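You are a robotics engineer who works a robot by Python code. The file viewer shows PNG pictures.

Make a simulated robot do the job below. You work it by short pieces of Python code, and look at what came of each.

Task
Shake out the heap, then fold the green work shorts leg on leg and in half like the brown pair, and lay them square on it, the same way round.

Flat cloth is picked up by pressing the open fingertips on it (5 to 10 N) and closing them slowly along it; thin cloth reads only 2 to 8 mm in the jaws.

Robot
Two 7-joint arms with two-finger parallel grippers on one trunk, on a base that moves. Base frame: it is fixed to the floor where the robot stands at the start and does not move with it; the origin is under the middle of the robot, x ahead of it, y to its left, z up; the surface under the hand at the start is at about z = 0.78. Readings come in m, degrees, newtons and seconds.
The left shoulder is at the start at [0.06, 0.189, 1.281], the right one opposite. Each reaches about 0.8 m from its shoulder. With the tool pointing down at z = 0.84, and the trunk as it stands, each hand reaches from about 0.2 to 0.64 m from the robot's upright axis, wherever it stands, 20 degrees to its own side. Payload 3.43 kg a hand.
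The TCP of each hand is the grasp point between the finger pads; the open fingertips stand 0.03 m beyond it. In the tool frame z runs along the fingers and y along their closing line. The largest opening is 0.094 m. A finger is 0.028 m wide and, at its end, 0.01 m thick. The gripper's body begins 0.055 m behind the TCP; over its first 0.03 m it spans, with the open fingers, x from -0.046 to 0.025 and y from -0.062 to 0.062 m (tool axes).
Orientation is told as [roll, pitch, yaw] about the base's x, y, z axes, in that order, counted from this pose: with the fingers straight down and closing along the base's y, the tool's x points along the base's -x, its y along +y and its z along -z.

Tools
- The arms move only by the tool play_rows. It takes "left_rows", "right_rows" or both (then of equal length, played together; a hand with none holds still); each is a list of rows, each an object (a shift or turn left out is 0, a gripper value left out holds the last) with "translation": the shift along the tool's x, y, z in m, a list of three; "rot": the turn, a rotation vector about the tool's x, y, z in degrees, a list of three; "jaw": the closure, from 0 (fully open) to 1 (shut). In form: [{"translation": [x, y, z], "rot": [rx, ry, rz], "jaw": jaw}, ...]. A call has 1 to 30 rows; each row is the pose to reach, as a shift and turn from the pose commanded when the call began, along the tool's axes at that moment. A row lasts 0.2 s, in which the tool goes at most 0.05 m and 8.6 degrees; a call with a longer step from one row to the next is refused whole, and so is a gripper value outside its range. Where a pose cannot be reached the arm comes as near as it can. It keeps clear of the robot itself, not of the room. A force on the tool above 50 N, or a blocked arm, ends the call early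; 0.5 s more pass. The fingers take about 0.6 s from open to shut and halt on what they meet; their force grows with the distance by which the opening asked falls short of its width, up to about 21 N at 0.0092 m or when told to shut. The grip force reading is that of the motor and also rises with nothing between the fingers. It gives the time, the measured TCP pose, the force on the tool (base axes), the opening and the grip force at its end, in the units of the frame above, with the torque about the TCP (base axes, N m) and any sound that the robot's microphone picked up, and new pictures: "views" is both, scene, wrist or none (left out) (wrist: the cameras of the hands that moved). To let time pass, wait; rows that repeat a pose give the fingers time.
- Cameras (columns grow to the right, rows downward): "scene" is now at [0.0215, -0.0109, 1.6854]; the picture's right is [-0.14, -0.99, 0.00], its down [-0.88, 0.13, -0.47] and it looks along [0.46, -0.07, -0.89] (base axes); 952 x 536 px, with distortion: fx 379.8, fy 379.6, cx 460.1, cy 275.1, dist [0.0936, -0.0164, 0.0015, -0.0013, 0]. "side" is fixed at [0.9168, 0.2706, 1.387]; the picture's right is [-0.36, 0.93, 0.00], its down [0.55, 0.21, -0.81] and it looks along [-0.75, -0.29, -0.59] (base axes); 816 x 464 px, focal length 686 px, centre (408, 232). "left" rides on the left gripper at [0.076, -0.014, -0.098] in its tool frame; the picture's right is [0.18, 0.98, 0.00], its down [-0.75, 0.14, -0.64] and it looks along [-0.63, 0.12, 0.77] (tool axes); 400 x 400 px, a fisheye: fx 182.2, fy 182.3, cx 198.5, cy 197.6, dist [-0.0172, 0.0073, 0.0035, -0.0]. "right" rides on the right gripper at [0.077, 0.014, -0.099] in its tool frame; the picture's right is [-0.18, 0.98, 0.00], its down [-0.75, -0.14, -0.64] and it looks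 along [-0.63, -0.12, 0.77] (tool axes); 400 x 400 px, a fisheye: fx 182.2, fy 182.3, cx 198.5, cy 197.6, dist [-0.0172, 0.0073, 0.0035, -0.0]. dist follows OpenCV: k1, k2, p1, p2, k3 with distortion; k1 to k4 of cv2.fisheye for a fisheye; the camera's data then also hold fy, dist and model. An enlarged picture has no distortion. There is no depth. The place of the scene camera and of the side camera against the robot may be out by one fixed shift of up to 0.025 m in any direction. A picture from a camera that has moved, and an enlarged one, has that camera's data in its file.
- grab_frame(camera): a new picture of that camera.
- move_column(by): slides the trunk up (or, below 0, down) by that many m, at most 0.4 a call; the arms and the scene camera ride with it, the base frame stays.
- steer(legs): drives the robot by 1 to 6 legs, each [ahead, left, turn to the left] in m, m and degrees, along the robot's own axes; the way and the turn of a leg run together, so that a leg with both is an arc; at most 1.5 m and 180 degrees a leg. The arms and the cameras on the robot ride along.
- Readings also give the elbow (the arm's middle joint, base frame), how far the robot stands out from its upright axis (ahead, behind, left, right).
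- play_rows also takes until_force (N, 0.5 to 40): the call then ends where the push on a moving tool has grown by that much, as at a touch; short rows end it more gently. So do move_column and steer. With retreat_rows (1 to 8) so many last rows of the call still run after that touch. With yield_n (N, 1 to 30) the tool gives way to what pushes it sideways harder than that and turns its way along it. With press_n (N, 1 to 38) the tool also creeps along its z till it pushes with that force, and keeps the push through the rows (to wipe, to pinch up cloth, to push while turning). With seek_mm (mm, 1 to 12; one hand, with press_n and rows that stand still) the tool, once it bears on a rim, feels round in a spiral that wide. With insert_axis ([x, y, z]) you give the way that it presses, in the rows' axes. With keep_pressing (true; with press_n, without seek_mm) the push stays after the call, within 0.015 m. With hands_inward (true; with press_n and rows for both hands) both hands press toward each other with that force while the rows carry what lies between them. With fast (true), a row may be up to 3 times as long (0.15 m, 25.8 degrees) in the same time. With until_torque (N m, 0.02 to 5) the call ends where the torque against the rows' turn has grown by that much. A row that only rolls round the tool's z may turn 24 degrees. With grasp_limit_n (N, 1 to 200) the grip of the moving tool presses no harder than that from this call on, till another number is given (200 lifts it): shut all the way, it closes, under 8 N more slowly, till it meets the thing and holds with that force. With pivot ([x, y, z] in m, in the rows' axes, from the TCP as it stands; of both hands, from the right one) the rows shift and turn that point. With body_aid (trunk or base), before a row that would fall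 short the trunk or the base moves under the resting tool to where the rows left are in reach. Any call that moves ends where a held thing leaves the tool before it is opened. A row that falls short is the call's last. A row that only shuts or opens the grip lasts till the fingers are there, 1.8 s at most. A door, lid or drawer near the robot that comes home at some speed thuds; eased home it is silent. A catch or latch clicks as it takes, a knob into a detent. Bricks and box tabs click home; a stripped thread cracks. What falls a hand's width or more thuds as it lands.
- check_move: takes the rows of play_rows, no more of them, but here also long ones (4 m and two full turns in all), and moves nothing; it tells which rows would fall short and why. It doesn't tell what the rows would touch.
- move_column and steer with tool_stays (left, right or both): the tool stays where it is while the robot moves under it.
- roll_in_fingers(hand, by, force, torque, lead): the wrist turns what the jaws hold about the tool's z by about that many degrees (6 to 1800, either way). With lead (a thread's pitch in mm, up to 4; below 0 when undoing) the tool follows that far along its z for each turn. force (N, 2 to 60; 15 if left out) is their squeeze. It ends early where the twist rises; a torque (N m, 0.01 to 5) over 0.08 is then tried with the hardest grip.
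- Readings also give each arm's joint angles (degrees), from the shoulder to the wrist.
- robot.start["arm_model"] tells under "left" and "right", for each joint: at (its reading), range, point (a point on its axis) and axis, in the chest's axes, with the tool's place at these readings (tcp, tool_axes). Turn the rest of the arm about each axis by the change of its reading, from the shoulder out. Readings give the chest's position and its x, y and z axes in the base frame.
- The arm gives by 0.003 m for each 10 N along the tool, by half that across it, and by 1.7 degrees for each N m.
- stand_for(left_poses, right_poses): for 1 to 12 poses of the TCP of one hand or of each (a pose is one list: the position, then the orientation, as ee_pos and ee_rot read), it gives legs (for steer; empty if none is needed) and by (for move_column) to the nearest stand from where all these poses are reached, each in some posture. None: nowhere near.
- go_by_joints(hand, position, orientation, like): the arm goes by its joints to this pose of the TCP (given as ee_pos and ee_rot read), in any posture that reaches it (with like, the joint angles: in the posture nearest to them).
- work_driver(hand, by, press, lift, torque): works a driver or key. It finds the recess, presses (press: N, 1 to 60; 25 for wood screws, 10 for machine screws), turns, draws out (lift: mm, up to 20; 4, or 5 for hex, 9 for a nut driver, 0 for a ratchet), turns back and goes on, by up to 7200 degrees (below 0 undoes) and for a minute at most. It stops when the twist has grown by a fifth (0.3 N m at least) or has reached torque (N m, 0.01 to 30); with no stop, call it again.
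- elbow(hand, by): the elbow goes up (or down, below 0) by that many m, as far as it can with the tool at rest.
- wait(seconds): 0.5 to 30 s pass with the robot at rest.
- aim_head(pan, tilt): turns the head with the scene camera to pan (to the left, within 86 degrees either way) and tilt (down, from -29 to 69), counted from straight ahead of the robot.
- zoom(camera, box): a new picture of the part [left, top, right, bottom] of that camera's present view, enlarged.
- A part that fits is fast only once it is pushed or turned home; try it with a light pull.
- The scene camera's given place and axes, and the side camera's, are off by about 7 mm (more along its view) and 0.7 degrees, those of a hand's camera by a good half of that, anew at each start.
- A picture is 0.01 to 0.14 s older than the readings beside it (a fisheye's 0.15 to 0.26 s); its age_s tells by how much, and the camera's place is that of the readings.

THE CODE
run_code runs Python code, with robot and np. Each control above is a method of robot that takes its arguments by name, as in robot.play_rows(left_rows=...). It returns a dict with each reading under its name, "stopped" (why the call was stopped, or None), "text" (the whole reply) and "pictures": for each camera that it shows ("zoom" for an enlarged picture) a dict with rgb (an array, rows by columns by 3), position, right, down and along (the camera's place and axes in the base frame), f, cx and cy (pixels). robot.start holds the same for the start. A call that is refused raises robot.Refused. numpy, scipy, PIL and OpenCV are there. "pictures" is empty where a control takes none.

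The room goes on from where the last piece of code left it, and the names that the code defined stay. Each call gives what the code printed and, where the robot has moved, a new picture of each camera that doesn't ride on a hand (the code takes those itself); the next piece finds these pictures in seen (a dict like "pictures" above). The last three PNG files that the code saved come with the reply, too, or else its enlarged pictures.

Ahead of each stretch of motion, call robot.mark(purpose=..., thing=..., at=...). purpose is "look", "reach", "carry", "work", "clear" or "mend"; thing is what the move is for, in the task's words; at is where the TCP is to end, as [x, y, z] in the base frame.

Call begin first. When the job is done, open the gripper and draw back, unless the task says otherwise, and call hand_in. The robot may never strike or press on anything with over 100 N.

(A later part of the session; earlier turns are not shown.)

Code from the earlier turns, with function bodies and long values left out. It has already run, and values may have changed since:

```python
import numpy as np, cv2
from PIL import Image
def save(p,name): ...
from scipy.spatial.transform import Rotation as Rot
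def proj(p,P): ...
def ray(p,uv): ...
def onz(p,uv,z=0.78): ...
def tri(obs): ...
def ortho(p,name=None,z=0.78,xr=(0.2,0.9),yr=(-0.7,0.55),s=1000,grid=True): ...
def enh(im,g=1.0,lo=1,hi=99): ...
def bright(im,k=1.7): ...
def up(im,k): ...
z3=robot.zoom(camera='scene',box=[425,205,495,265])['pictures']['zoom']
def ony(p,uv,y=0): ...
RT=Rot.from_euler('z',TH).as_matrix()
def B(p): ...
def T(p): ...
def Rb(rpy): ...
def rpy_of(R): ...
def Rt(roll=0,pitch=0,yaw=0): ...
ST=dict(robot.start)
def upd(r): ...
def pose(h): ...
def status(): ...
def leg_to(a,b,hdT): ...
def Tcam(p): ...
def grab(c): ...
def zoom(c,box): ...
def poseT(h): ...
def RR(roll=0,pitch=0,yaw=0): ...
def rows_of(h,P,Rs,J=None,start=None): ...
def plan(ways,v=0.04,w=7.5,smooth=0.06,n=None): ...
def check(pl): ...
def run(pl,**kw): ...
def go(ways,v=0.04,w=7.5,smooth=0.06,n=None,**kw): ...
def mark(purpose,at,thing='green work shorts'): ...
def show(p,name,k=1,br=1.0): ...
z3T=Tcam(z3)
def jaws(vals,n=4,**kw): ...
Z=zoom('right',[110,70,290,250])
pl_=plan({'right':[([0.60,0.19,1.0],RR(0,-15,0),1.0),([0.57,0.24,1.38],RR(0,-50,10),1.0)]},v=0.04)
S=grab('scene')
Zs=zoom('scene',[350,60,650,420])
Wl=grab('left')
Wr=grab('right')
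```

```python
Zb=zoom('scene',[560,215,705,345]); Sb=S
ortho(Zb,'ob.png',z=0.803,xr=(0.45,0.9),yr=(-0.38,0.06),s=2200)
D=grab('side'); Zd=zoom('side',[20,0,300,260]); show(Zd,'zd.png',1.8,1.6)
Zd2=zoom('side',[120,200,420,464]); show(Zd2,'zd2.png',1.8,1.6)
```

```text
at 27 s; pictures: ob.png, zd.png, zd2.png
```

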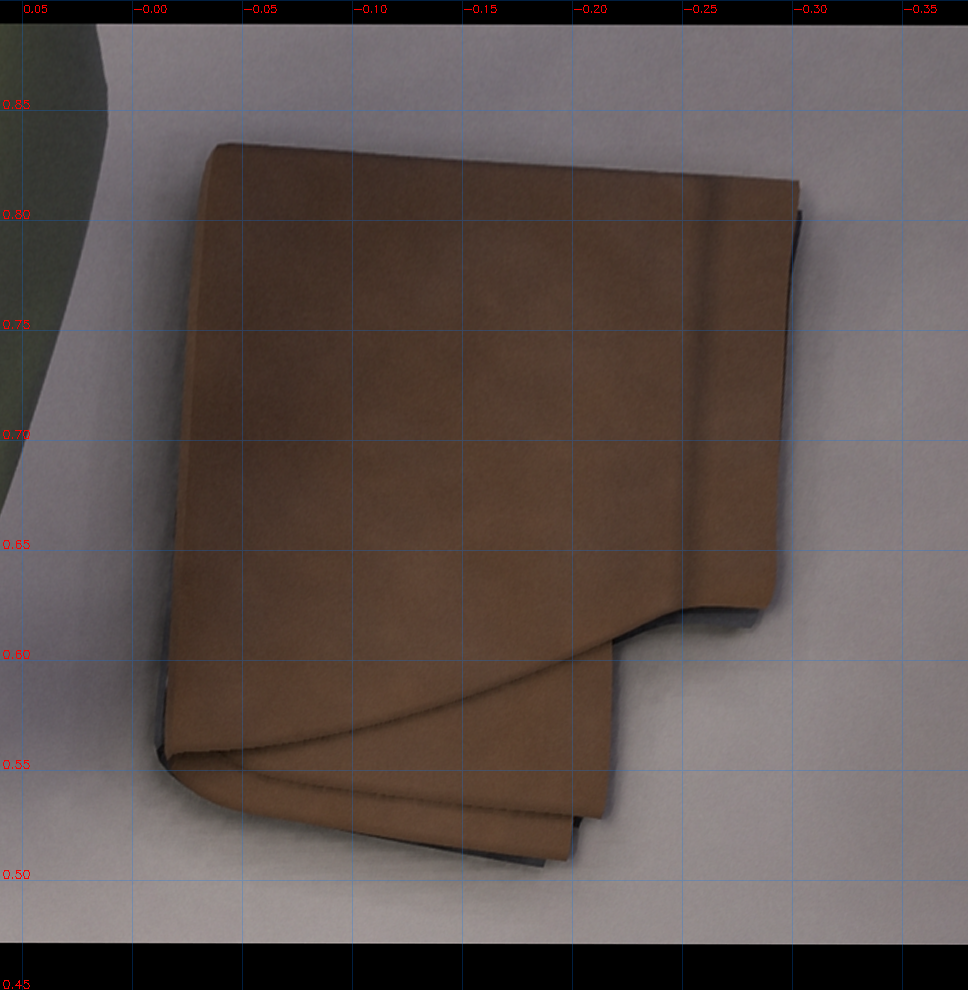

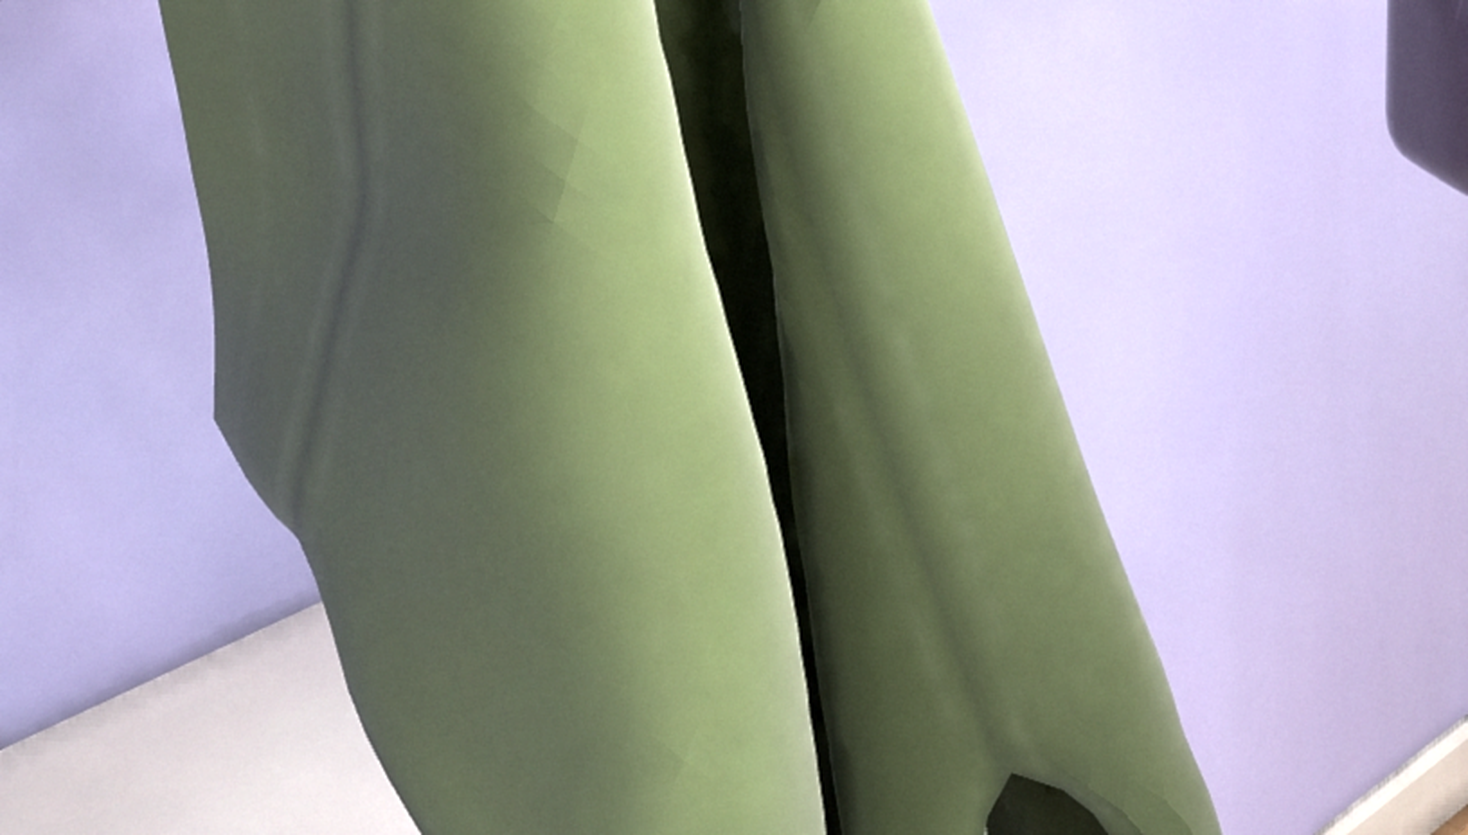

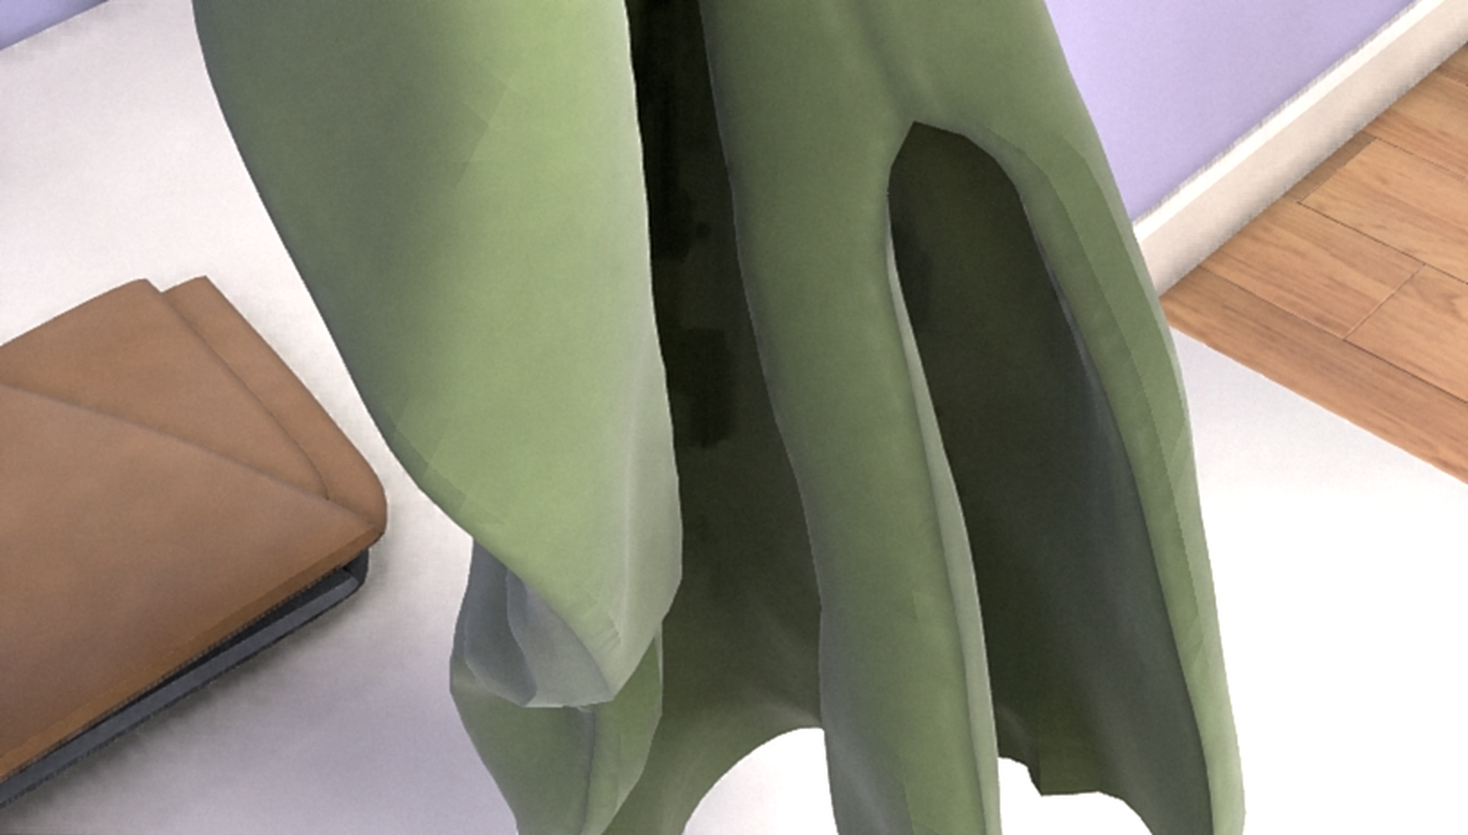

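```python
AM=robot.start['arm_model']
def fk(h,q,chest=None):
    m=AM[h]; R=np.eye(3); t=np.zeros(3); pts=[]; axs=[]
    for i in range(7):
        p=R@np.array(m['point'][i])+t; a=R@np.array(m['axis'][i]); a/=np.linalg.norm(a); pts.append(p); axs.append(a)
        Ri=Rot.from_rotvec(a*np.radians(q[i]-m['at'][i])).as_matrix(); R=Ri@R; t=Ri@(t-p)+p
    tcp=R@np.array(m['tcp'])+t; Rt_=R@np.array(m['tool_axes']).T
    C,c=chest if chest is not None else (RT.T@np.array(ST['chest axes']).T,T(ST['chest position']))
    return C@tcp+c,C@Rt_,np.array(pts)@C.T+c,np.array(axs)@C.T
def ik(h,q,p,R,chest=None,it=60):
    q=np.array(q,float); rg=np.array(AM[h]['range'])
    for _ in range(it):
        x,Rx,pts,axs=fk(h,q,chest); e=np.r_[p-x,0.2*Rot.from_matrix(R@Rx.T).as_rotvec()]
        if np.linalg.norm(e)<3e-4: break
        J=np.vstack([np.cross(axs,x-pts).T,0.2*axs.T]); free=np.ones(7,bool)
        for k in range(3):
            Jf=J*free; dq=np.degrees(Jf.T@np.linalg.solve(Jf@Jf.T+1e-4*np.eye(6),e))
            bad=((q+dq<rg[:,0])&(q<=rg[:,0]+1e-6))|((q+dq>rg[:,1])&(q>=rg[:,1]-1e-6))
            if not bad.any(): break
            free&=~bad
        dq*=min(1,8/np.abs(dq).max()); q=np.clip(q+dq,rg[:,0],rg[:,1])
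    return q,np.linalg.norm(e)
def sim(pl,q0=None,chest=None,every=3):
    out={}
    for h in pl:
        q=(q0 or {}).get(h,ST[h+'_joint angles']); N=len(pl[h][0])
        for i in range(N):
            qn,e=ik(h,q,pl[h][0][i],pl[h][1][i],chest); dq=np.abs(qn-q).max(); q=qn
            if i%every==0 or i==N-1 or e>2e-3 or dq>25: print(h,i,q.round(0),'err %.3f dq %.0f'%(e,dq),'elb',fk(h,q,chest)[2][3].round(2))
        out[h]=q
    return out
for h in('left','right'): print(fk(h,ST[h+'_joint angles'])[0],poseT(h)[0])
g=poseT('right')[0]; r_=ray(Zd,(214/1.8,418/1.8))
for t in np.arange(0.28,0.52,0.03): X=Zd['position']+t*r_; print(X.round(3),np.linalg.norm(X-g).round(3))
pl_=plan({'right':[([0.56,0.22,1.39],RR(0,-55,55)),([0.54,0.22,1.39],RR(0,-50,100))],'left':[([0.56,0.56,1.12],RR(0,-55,-10)),([0.52,0.47,1.17],RR(0,-85,-60))]})
sim(pl_); check(pl_)
```

```text
[0.59307573 0.55731934 1.04067236] [0.5948694  0.55770976 1.0399    ]
[0.56761158 0.2389722  1.38050736] [0.56979746 0.23947278 1.3797    ]
[0.694 0.305 1.271] 0.177
[0.684 0.28  1.259] 0.171
[0.674 0.254 1.246] 0.17
[0.664 0.229 1.234] 0.174
[0.654 0.203 1.221] 0.183
[0.644 0.178 1.209] 0.196
[0.634 0.153 1.196] 0.213
[0.624 0.127 1.184] 0.232
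right 0 [-18. -15.  24. 104. -12.  17.  15.] err 0.000 dq 13 elb [0.17 0.13 1.59]
right 1 [-14. -15.  23. 106.  14.  16. -16.] err 0.000 dq 31 elb [0.16 0.12 1.59]
right 2 [-10. -18.  28. 102.  35.  20. -42.] err 0.000 dq 26 elb [0.16 0.12 1.58]
right 3 [ -6. -18.  29. 101.  48.  26. -60.] err 0.000 dq 18 elb [0.16 0.12 1.58]
right 6 [  3. -16.  33.  94.  60.  46. -86.] err 0.000 dq 7 elb [0.19 0.12 1.58]
right 8 [   7.   11.  -12.  117.   64.   55. -100.] err 0.004 dq 45 elb [0.21 0.11 1.6 ]
right 9 [   6.   10.   -9.  115.   62.   55. -102.] err 0.017 dq 4 elb [0.21 0.11 1.6 ]
right 10 [   5.   10.   -9.  115.   61.   55. -105.] err 0.031 dq 2 elb [0.21 0.11 1.6 ]
right 11 [   4.   10.   -9.  115.   59.   55. -107.] err 0.044 dq 2 elb [0.21 0.12 1.6 ]
right 12 [   3.   10.   -9.  115.   58.   55. -109.] err 0.057 dq 2 elb [0.22 0.12 1.59]
right 13 [   2.   10.   -9.  115.   56.   55. -112.] err 0.069 dq 2 elb [0.22 0.12 1.59]
right 14 [   1.   11.   -9.  115.   55.   55. -114.] err 0.082 dq 3 elb [0.22 0.12 1.59]
right 15 [   1.   11.   -9.  115.   53.   55. -117.] err 0.094 dq 3 elb [0.22 0.12 1.59]
right 16 [   0.   11.   -9.  115.   52.   55. -118.] err 0.099 dq 1 elb [0.22 0.12 1.59]
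left 0 [  8.  39.  20.  87.   1.  30. -10.] err 0.000 dq 5 elb [0.4  0.53 1.46]
left 3 [ 12.  10.  53.  87.  48.  10. -62.] err 0.000 dq 26 elb [0.33 0.54 1.48]
left 6 [  18.  -18.   86.   80.  118.   21. -138.] err 0.000 dq 36 elb [0.26 0.53 1.46]
left 9 [  25.  -16.   84.   88.  119.   46. -153.] err 0.000 dq 8 elb [0.26 0.55 1.46]
left 11 [  27.  -18.   89.   82.  106.   55. -148.] err 0.010 dq 7 elb [0.25 0.55 1.45]
left 12 [  26.  -18.   87.   83.  103.   55. -147.] err 0.028 dq 3 elb [0.25 0.55 1.46]
left 13 [  24.  -18.   85.   84.  101.   55. -147.] err 0.046 dq 2 elb [0.25 0.54 1.46]
left 14 [  22.  -18.   82.   86.   99.   55. -148.] err 0.064 dq 2 elb [0.25 0.54 1.47]
left 15 [  19.  -18.   79.   91.  101.   55. -153.] err 0.082 dq 5 elb [0.25 0.53 1.48]
left 16 [  18.  -18.   78.   92.  101.   55. -154.] err 0.091 dq 1 elb [0.25 0.53 1.48]
left hand would fall short: row 12, 13, 14, 15, 16, 17 (row 12: joint 2, 6 at its end (1 is at the shoulder); short by 0.005 m and 4.0 degrees; another posture of the arm reaches the last pose; with body_aid the robot looks for a place from which the rows are in reach)
right hand would fall short: row 10, 11, 12, 13, 14, 15, 16, 17 (row 10: joint 6 at its end (1 is at the shoulder); short by 0.003 m and 7.0 degrees; another posture of the arm reaches the last pose; with body_aid the robot looks for a place from which the rows are in reach)
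at 30 s; pictures: scene, side
```

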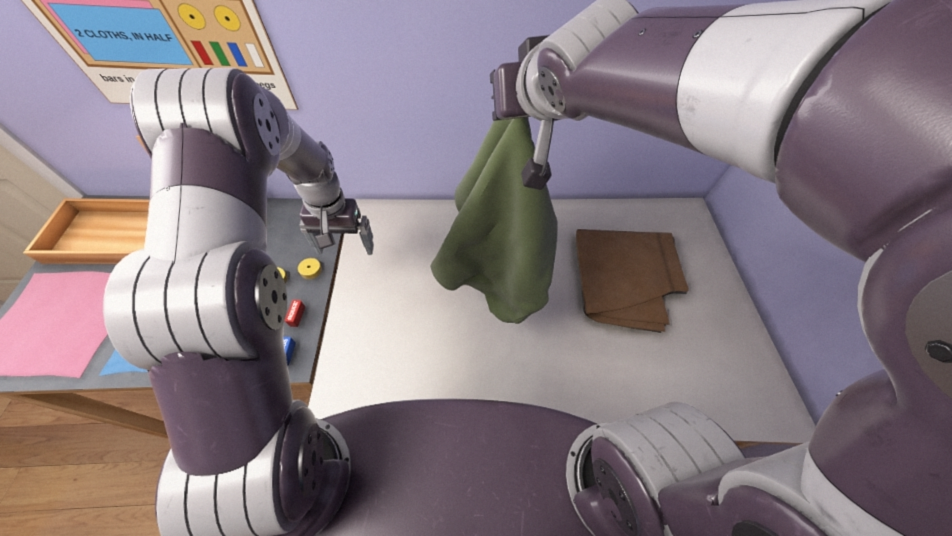

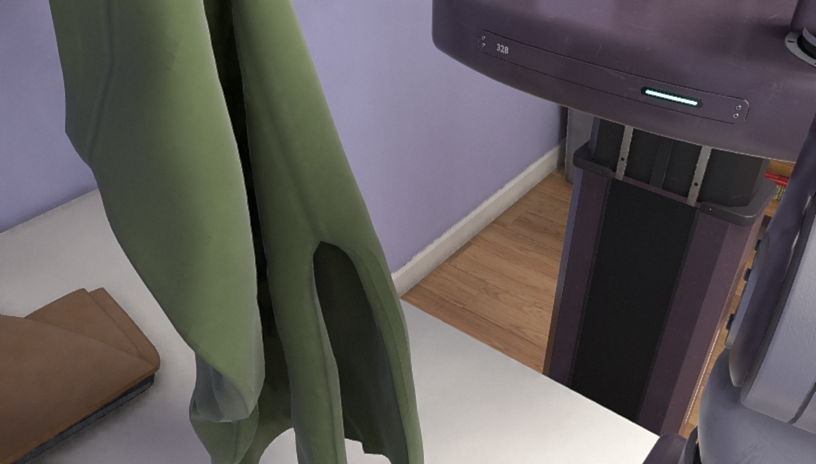

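```python
def RL(lean,ldir,spin):
    """tool leaning by lean (deg) so that the fingers point toward heading ldir, after a spin about the vertical"""
    ax=np.array([np.sin(np.radians(ldir)),-np.cos(np.radians(ldir)),0])
    return Rot.from_rotvec(ax*np.radians(lean)).as_matrix()@RR(0,0,spin)
print(RL(30,0,0)[:,2],RR(0,-30,0)[:,2])
C=RT.T@np.array(ST['chest axes']).T; c=T(ST['chest position'])+[0,0,0.13]
p,R=poseT('right'); q0,e=ik('right',ST['right_joint angles'],p,R,(C,c)); print(q0.round(0),e)
pl_=plan({'right':[([0.58,0.235,1.37],RL(32,15,60)),([0.59,0.23,1.355],RL(22,15,120)),([0.60,0.23,1.35],RL(20,15,180))]})
sim(pl_,{'right':q0},(C,c))
```

```text
[ 0.5        0.        -0.8660254] [ 0.5        0.        -0.8660254]
[ -19.  -18.   51.  102. -119.    8.  125.] 0.0002735304220269249
right 0 [ -19.  -16.   48.  103. -120.    7.  122.] err 0.000 dq 3 elb [0.21 0.14 1.68]
right 3 [ -16.    7.   12.  120. -124.    1.  105.] err 0.000 dq 17 elb [0.25 0.15 1.71]
right 4 [ -15.   20.  -12.  131. -164.   -2.  137.] err 0.001 dq 40 elb [0.25 0.15 1.71]
right 5 [ -14.   21.  -12.  129. -164.   -6.  130.] err 0.003 dq 7 elb [0.26 0.15 1.71]
right 6 [ -14.   21.  -12.  127. -164.  -10.  123.] err 0.006 dq 7 elb [0.26 0.15 1.71]
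right 7 [ -13.   22.  -12.  125. -164.  -13.  116.] err 0.009 dq 7 elb [0.27 0.15 1.71]
right 8 [ -13.   23.  -12.  124. -164.  -15.  108.] err 0.008 dq 7 elb [0.27 0.15 1.71]
right 9 [ -13.   23.  -12.  123. -164.  -16.  101.] err 0.008 dq 7 elb [0.27 0.15 1.71]
right 10 [ -12.   24.  -12.  122. -164.  -18.   94.] err 0.009 dq 7 elb [0.28 0.15 1.7 ]
right 11 [ -12.   25.  -12.  121. -164.  -20.   87.] err 0.010 dq 7 elb [0.28 0.15 1.7 ]
right 12 [ -12.   25.  -12.  120. -164.  -21.   79.] err 0.011 dq 7 elb [0.28 0.15 1.7 ]
right 13 [ -11.   26.  -12.  119. -164.  -22.   72.] err 0.013 dq 7 elb [0.29 0.15 1.7 ]
right 14 [ -11.   27.  -12.  118. -164.  -24.   65.] err 0.016 dq 7 elb [0.29 0.15 1.7 ]
right 15 [ -11.   27.  -12.  117. -164.  -25.   58.] err 0.018 dq 7 elb [0.29 0.15 1.7 ]
right 16 [ -11.   28.  -12.  117. -164.  -25.   50.] err 0.019 dq 7 elb [0.3  0.15 1.7 ]
right 17 [ -11.   28.  -12.  116. -164.  -26.   43.] err 0.019 dq 7 elb [0.3  0.15 1.69]
right 18 [ -11.   28.  -12.  116. -164.  -26.   36.] err 0.019 dq 7 elb [0.3  0.15 1.69]
right 19 [ -11.   29.  -12.  116. -164.  -26.   29.] err 0.019 dq 7 elb [0.3  0.15 1.69]
right 20 [ -11.   29.  -12.  115. -164.  -27.   22.] err 0.019 dq 7 elb [0.3  0.15 1.69]
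right 21 [ -10.   29.  -12.  115. -164.  -27.   14.] err 0.020 dq 7 elb [0.3  0.15 1.69]
right 22 [ -10.   30.  -12.  114. -164.  -27.    7.] err 0.020 dq 7 elb [0.3  0.15 1.69]
right 23 [ -10.   30.  -12.  114. -164.  -27.   -0.] err 0.021 dq 7 elb [0.31 0.15 1.69]
right 24 [ -10.   30.  -12.  114. -164.  -28.   -4.] err 0.021 dq 4 elb [0.31 0.15 1.69]
at 30 s; pictures: none, as the robot has not moved
```

```python
mark('work',[0.60,0.23,1.35])
upd(robot.move_column(by=0.13)); status()
pl_=plan({'right':[([0.58,0.235,1.42],RL(32,15,60)),([0.59,0.23,1.365],RL(22,15,120)),([0.60,0.23,1.35],RL(20,15,180))]})
sim(pl_); r=check(pl_)
```

```text
t 31.7 stopped None
left T [0.595  0.5581 1.1691] rpyT [ 0.2  0.  -0.4] open 0.0939 gf 0.1 F [-0.1, 0.0, 0.0] q [7.8, 42.0, 18.9, 83.8, -0.3, 35.1, -7.8] elb [0.41 0.53 1.58]
right T [0.5704 0.2397 1.5087] rpyT [ -0.2 -49.8  10. ] open 0.0081 gf 5.7 F [0.0, -0.1, -2.7] q [-19.5, -16.1, 25.8, 103.0, -22.9, 19.2, 27.8] elb [0.17 0.13 1.71]
robot [0.09  0.307] -0.5 chest z 1.4109
right 0 [-19. -14.  25. 103. -19.  19.  20.] err 0.000 dq 8 elb [0.17 0.13 1.72]
right 3 [-16.  -8.  22. 104.  -2.  21. -18.] err 0.000 dq 11 elb [0.2  0.13 1.71]
right 6 [-15.  -2.  22. 101.   1.  26. -41.] err 0.000 dq 6 elb [0.23 0.14 1.71]
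right 9 [-14.   2.  22.  99.   3.  28. -65.] err 0.000 dq 8 elb [0.25 0.14 1.7 ]
right 12 [-14.   5.  23.  96.   4.  30. -87.] err 0.000 dq 7 elb [0.27 0.15 1.69]
right 15 [ -14.    9.   23.   94.    1.   33. -106.] err 0.000 dq 6 elb [0.28 0.15 1.69]
right 18 [ -14.   10.   23.   93.    1.   33. -128.] err 0.000 dq 7 elb [0.29 0.15 1.68]
right 21 [ -14.   12.   23.   92.    1.   33. -150.] err 0.000 dq 7 elb [0.3  0.16 1.68]
right 24 [ -14.   13.   23.   91.    1.   34. -167.] err 0.000 dq 4 elb [0.3  0.16 1.67]
every row is in reach
at 32 s; pictures: scene, side
```

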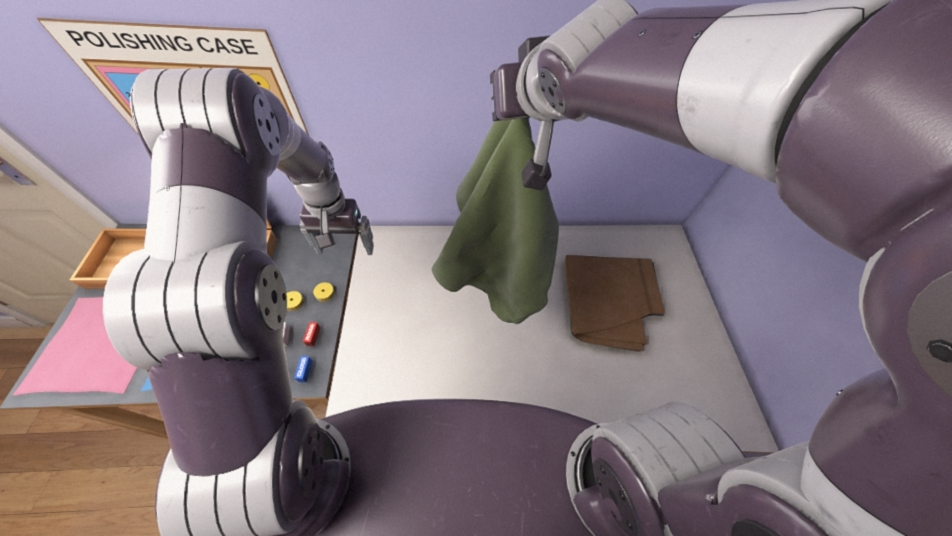

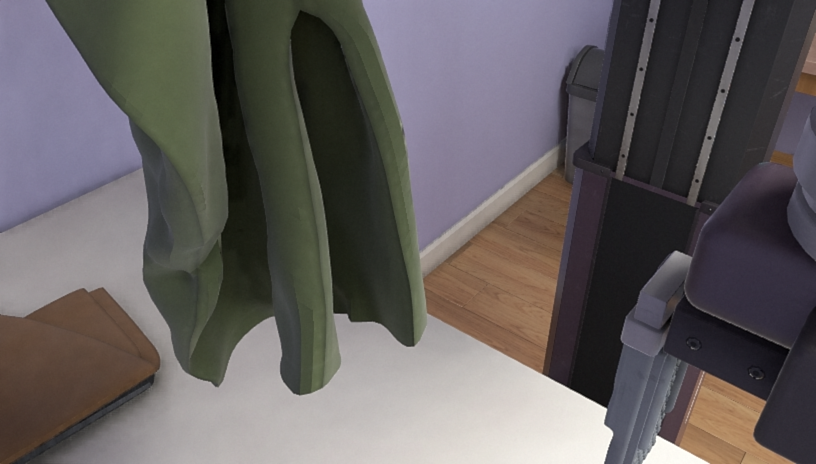

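```python
run(pl_); status()
upd(robot.wait(seconds=2))
S=grab('scene'); Zs=zoom('scene',[400,100,640,380]); show(Zs,'zs.png',1.6,1.7)
D=grab('side'); show(D,'d.png',1.5,1.5)
```

```text
["right joints allow a turn about the tool's z of: [340.0, 0.0]"]
t 38.0 stopped None
left T [0.5952 0.558  1.1695] rpyT [ 0.2 -0.1 -0.5] open 0.0939 gf 0.1 F [-0.4, -0.2, 0.4] q [7.8, 40.7, 22.2, 81.7, -0.3, 35.2, -7.8] elb [0.41 0.53 1.58]
right T [0.5998 0.2301 1.3509] rpyT [ -5.6  19.5 178.9] open 0.0075 gf 4.5 F [0.0, -0.3, -2.6] q [-13.7, 12.3, 22.7, 92.0, 1.2, 32.6, -167.4] elb [0.3  0.15 1.68]
robot [0.09  0.307] -0.5 chest z 1.4144
at 41 s; pictures: scene, side, zs.png, d.png
```

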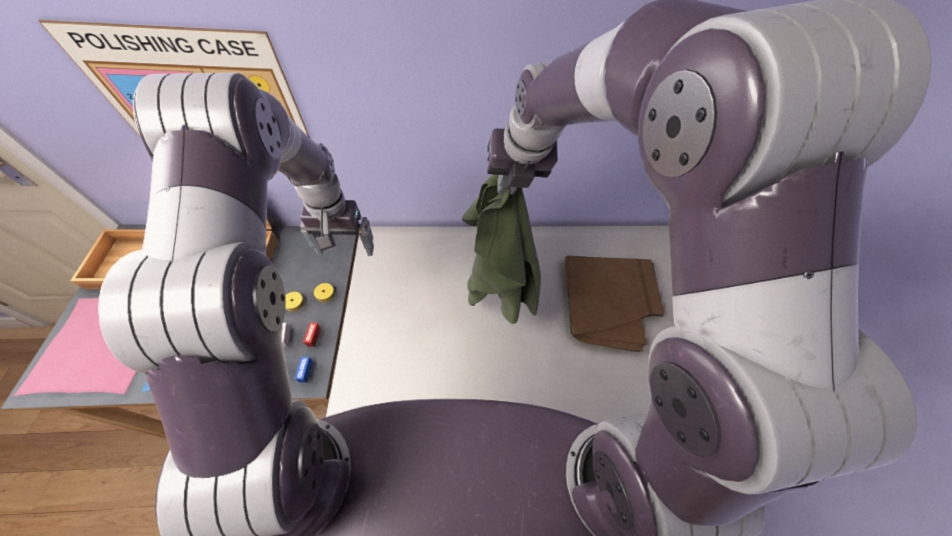

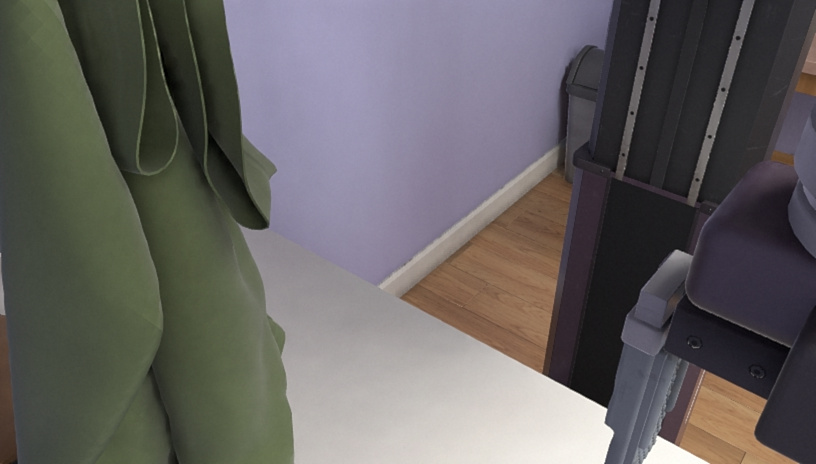

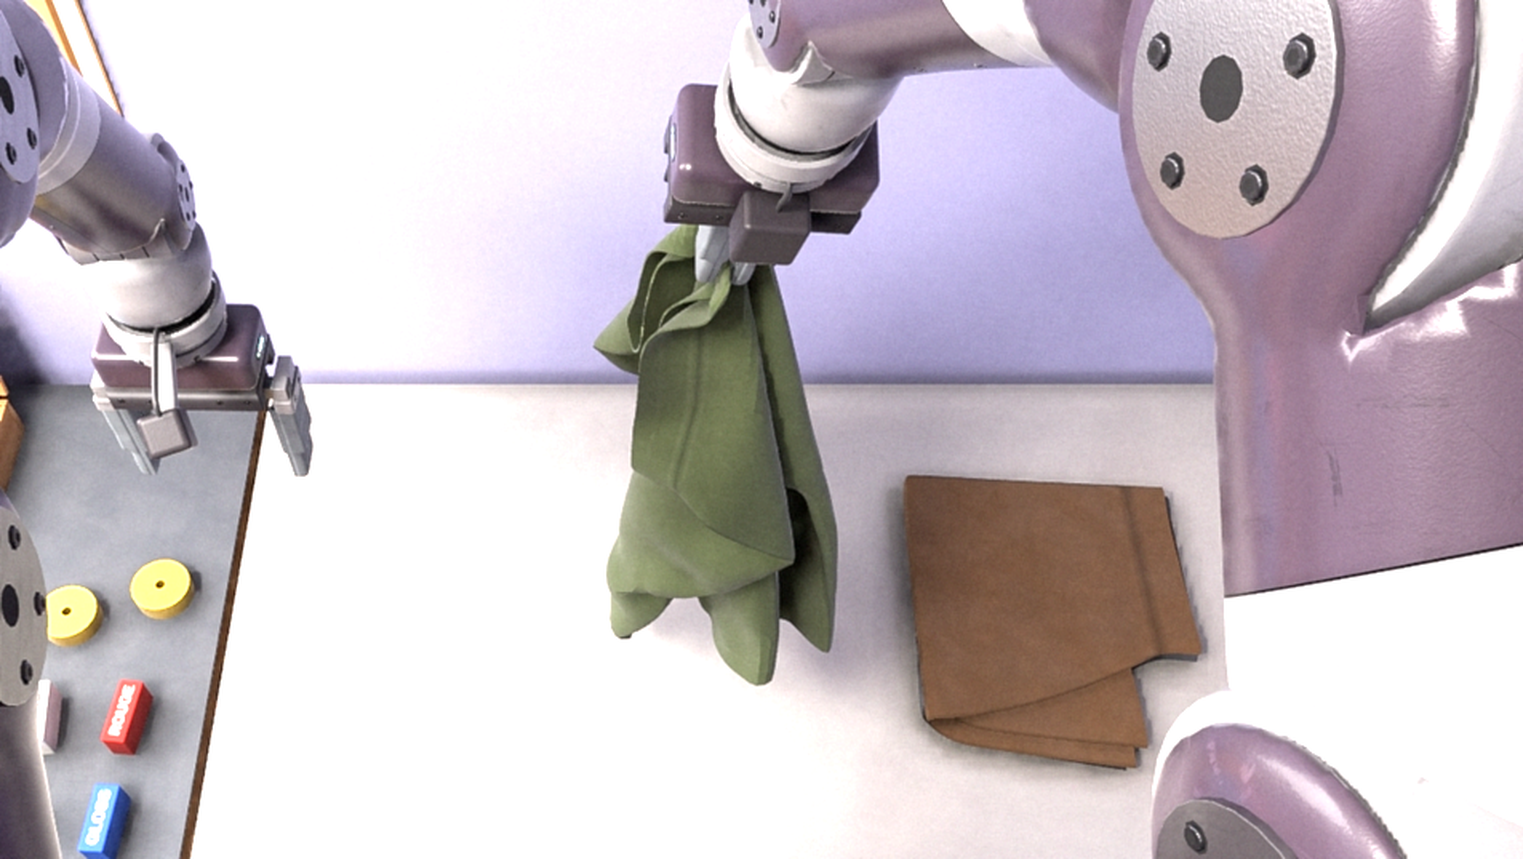

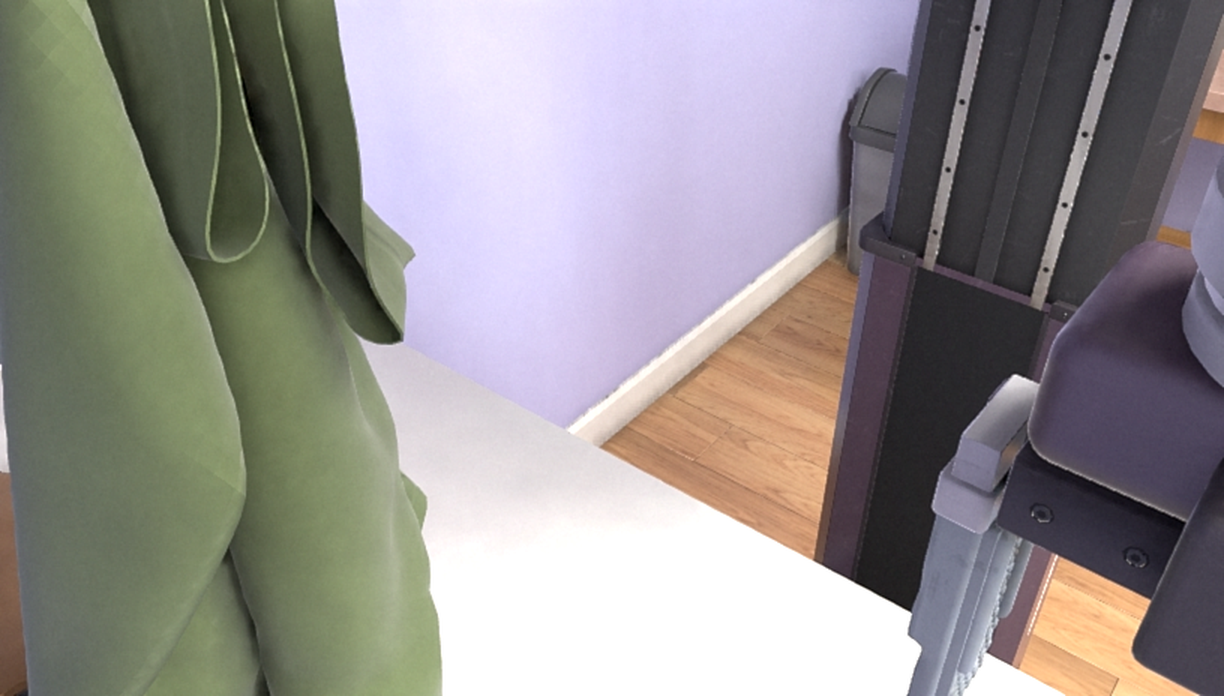

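```python
Zs=zoom('scene',[455,170,545,300]); show(Zs,'zs.png',1.6,2.0)
Zd=zoom('side',[100,0,320,260]); show(Zd,'zd.png',1.8,1.9)
status()
```

```text
t 40.1 stopped None
left T [0.5951 0.5581 1.1695] rpyT [ 0.2 -0.1 -0.4] open 0.0939 gf 0.1 F [-0.5, -0.2, 0.4] q [7.8, 40.7, 22.2, 81.7, -0.3, 35.2, -7.8] elb [0.41 0.53 1.58]
right T [0.5998 0.2302 1.3506] rpyT [ -5.6  19.3 179.4] open 0.0075 gf 5.6 F [0.0, -0.2, -2.5] q [-13.6, 12.4, 22.7, 91.9, 1.6, 32.8, -168.1] elb [0.3  0.16 1.68]
robot [0.09  0.307] -0.5 chest z 1.4144
at 44 s; pictures: zs.png, zd.png
```

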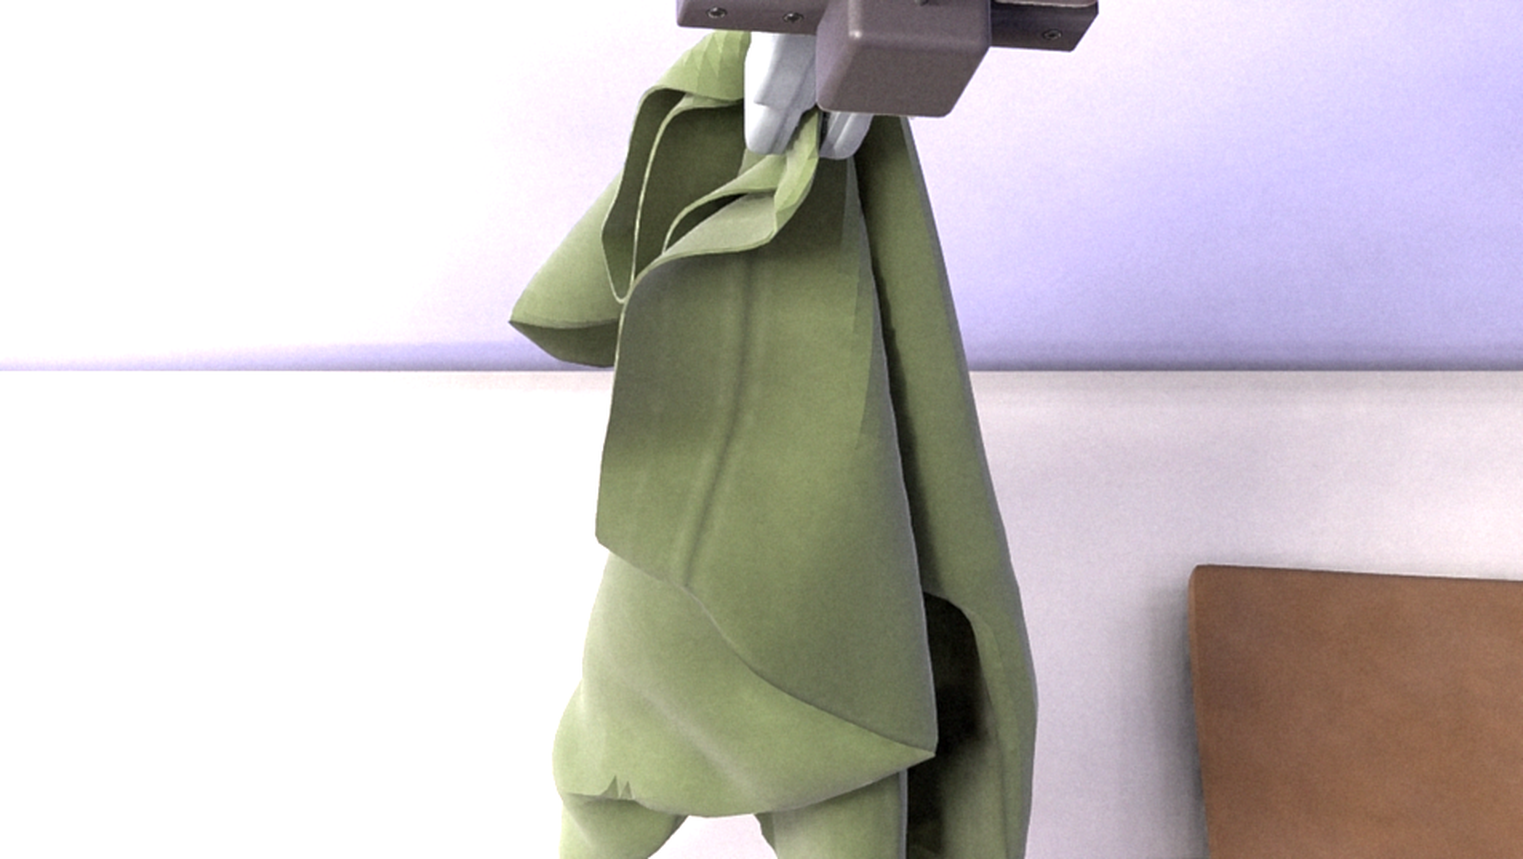

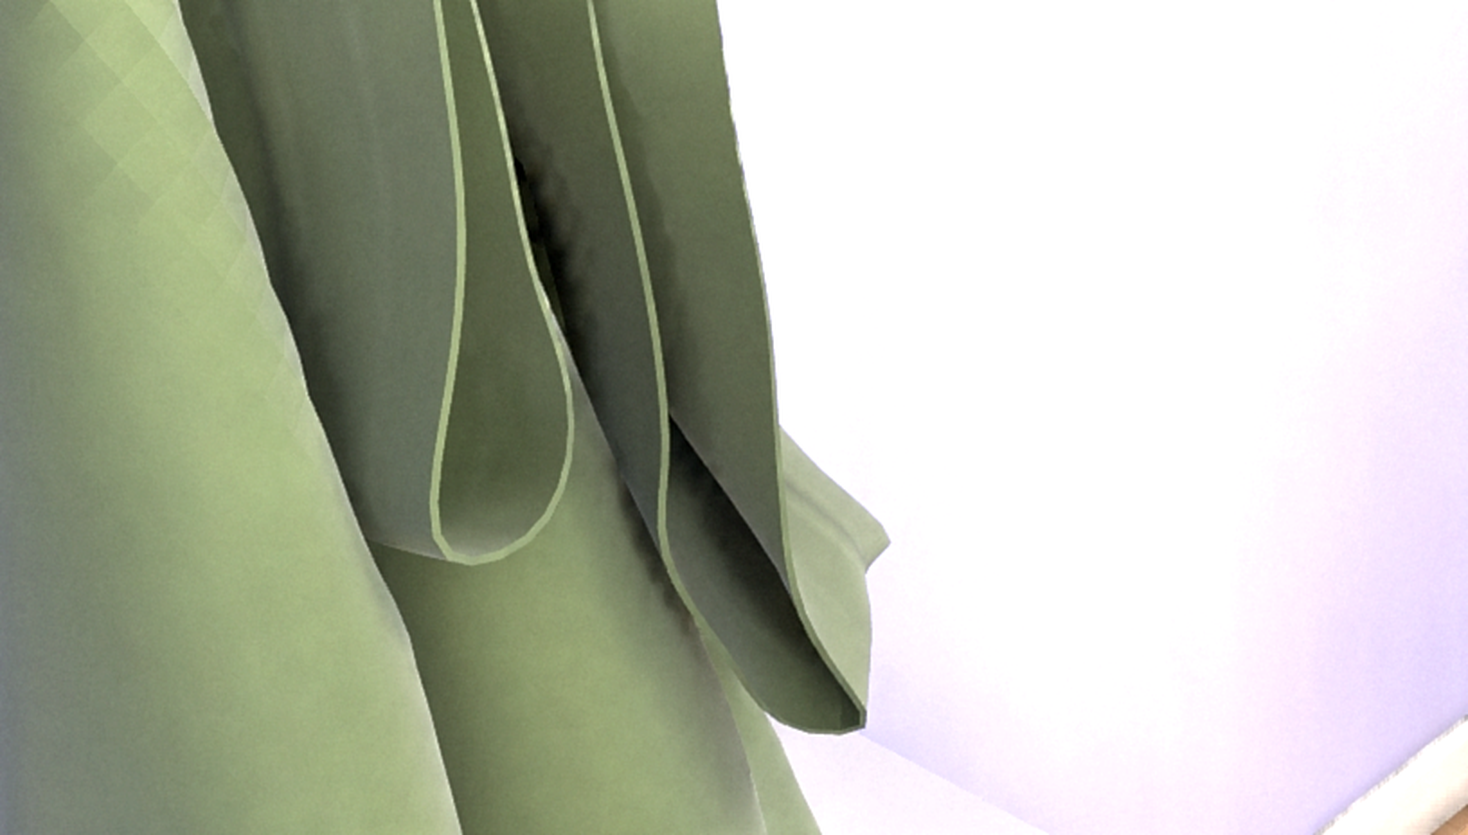

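```python
k1,k2=1.6,1.8
W1=tri([(Zs,(598/k1,540/k1)),(Zd,(862/k2,720/k2))]); print('W1',W1)
W2=tri([(Zs,(620/k1,301/k1)),(Zd,(470/k2,562/k2))]); print('W2',W2)
print('seam end',tri([(Zs,(686/k1,587/k1)),(Zd,(866/k2,572/k2))]))
print('tip',tri([(Zs,(934/k1,752/k1)),(Zd,(889/k2,541/k2))]))
def curve_match(pa,pts,ka,pb,ptsb,kb):
    pb_=np.array(ptsb,float)/kb; s=np.r_[0,np.cumsum(np.linalg.norm(np.diff(pb_,axis=0),axis=1))]; ss=np.linspace(0,s[-1],200)
    dense=np.stack([np.interp(ss,s,pb_[:,0]),np.interp(ss,s,pb_[:,1])],1)
    for u in pts:
        best=min((tri([(pa,np.array(u)/ka),(pb,d)]) for d in dense),key=lambda t:t[1][0]); print(u,best[0].round(3),round(best[1][0],4))
curve_match(Zs,[(598,500),(606,440),(616,370),(625,310)],k1,Zd,[(862,718),(800,610),(783,530),(775,380),(762,270),(735,130),(718,0)],k2)
print('--'); curve_match(Zs,[(606,250),(604,230),(620,190)],k1,Zd,[(445,550),(433,510),(455,330),(460,200),(438,0)],k2)
print('--'); curve_match(Zs,[(636,270),(640,220),(645,180)],k1,Zd,[(500,555),(560,490),(570,400),(535,280),(475,0)],k2)
```

```text
W1 (array([0.59188788, 0.27686135, 1.16147366]), [0.0009908889264143468, 0.0009908889264143622])
W2 (array([0.64855357, 0.2684148 , 1.21585749]), [0.0020872158388754967, 0.00208721583887571])
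seam end (array([0.56697981, 0.25043423, 1.17037519]), [0.0014765154782526528, 0.0014765154782526405])
tip (array([0.51867555, 0.18057747, 1.13458155]), [0.013224439857547728, 0.013224439857547541])
(598, 500) [0.597 0.277 1.178] 0.0
(606, 440) [0.599 0.275 1.205] 0.0001
(616, 370) [0.595 0.274 1.245] 0.0
(625, 310) [0.595 0.272 1.272] 0.0001
--
(606, 250) [0.657 0.274 1.228] 0.0
(604, 230) [0.654 0.276 1.24 ] 0.0
(620, 190) [0.641 0.272 1.272] 0.0
--
(636, 270) [0.629 0.267 1.25 ] 0.0001
(640, 220) [0.629 0.267 1.272] 0.0
(645, 180) [0.629 0.266 1.289] 0.0
at 44 s; pictures: none, as the robot has not moved
```

```python
Rg=RR(0,-90,-105); zg=Rg[:,2]; print(Rg.round(2))
G1=np.array([0.596,0.273,1.181]); pre=G1-0.085*zg
for s5 in (80,-80):
    q,e=ik('left',[0,40,20,80,s5,-90,0],pre,Rg); print(q.round(0),e)
    q2,e=ik('left',q,G1,Rg); print('   ',q2.round(0),e)
    if e<1e-3 and q[5]<0: qpre=q
qa=np.array(ST['left_joint angles'])
for t in np.linspace(0,1,6): print(fk('left',qa+t*(qpre-qa))[0].round(3))
```

```text
[[ 0.    0.97 -0.26]
 [ 0.   -0.26 -0.97]
 [-1.    0.   -0.  ]]
[  -7.   95.  -16.   38.  164. -115.   21.] 0.3733333275114948
    [ -27.  110.  -26.    2.  164. -115.   76.] 0.3835818136441145
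[   6.   92.    5.   39. -106. -104.   41.] 3.348223357844132e-05
    [  -3.   84.   11.   49. -100.  -97.   35.] 2.515071297201265e-05
[0.593 0.557 1.171]
[0.723 0.58  1.164]
[0.811 0.53  1.187]
[0.816 0.437 1.204]
[0.738 0.364 1.199]
[0.618 0.355 1.181]
at 44 s; pictures: none, as the robot has not moved
```

```python
def gbj(h,p,R,like):
    r=upd(robot.go_by_joints(hand=h,position=[float(x) for x in B(p)],orientation=[float(x) for x in rpy_of(RT@R)],like=[float(x) for x in like])); return r
Rg=RR(0,-90,-102); zg=Rg[:,2]; pre=G1-0.085*zg
qpre,e=ik('left',qpre,pre,Rg); print(qpre.round(0),e)
import warnings; warnings.filterwarnings('ignore')
print(np.abs(Rb(rpy_of(RT@Rg))-RT@Rg).max())
mark('reach',G1)
r=gbj('left',pre,Rg,qpre); status(); print(poseT('left')[1].round(3))
Wl=grab('left'); show(Wl,'w.png',2,1.5)
Zl=zoom('left',[110,50,290,230]); show(Zl,'zl.png',2.5,1.8)
Zs=zoom('scene',[430,170,540,300]); show(Zs,'zs.png',1.6,2.0)
```

```text
[   7.   87.    9.   45. -105. -101.   37.] 3.067500111696035e-05
2.2678628773902477e-16
t 48.0 stopped None
left T [0.6133 0.3558 1.1811] rpyT [-82.7 -89.8 -19. ] open 0.0939 gf 0.0 F [0.2, 0.5, 0.4] q [6.9, 85.1, 10.5, 46.7, -104.8, -101.1, 36.3] elb [0.46 0.53 1.38]
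right T [0.5994 0.2302 1.3509] rpyT [ -5.6  19.3 179.4] open 0.0075 gf 5.3 F [-0.1, -0.1, -2.5] q [-13.7, 13.6, 19.7, 93.8, 1.5, 32.7, -168.0] elb [0.3  0.16 1.68]
robot [0.09  0.307] -0.5 chest z 1.412
[[-0.003  0.979 -0.203]
 [ 0.001 -0.203 -0.979]
 [-1.    -0.003 -0.   ]]
at 49 s; pictures: scene, side, w.png, zl.png, zs.png
```

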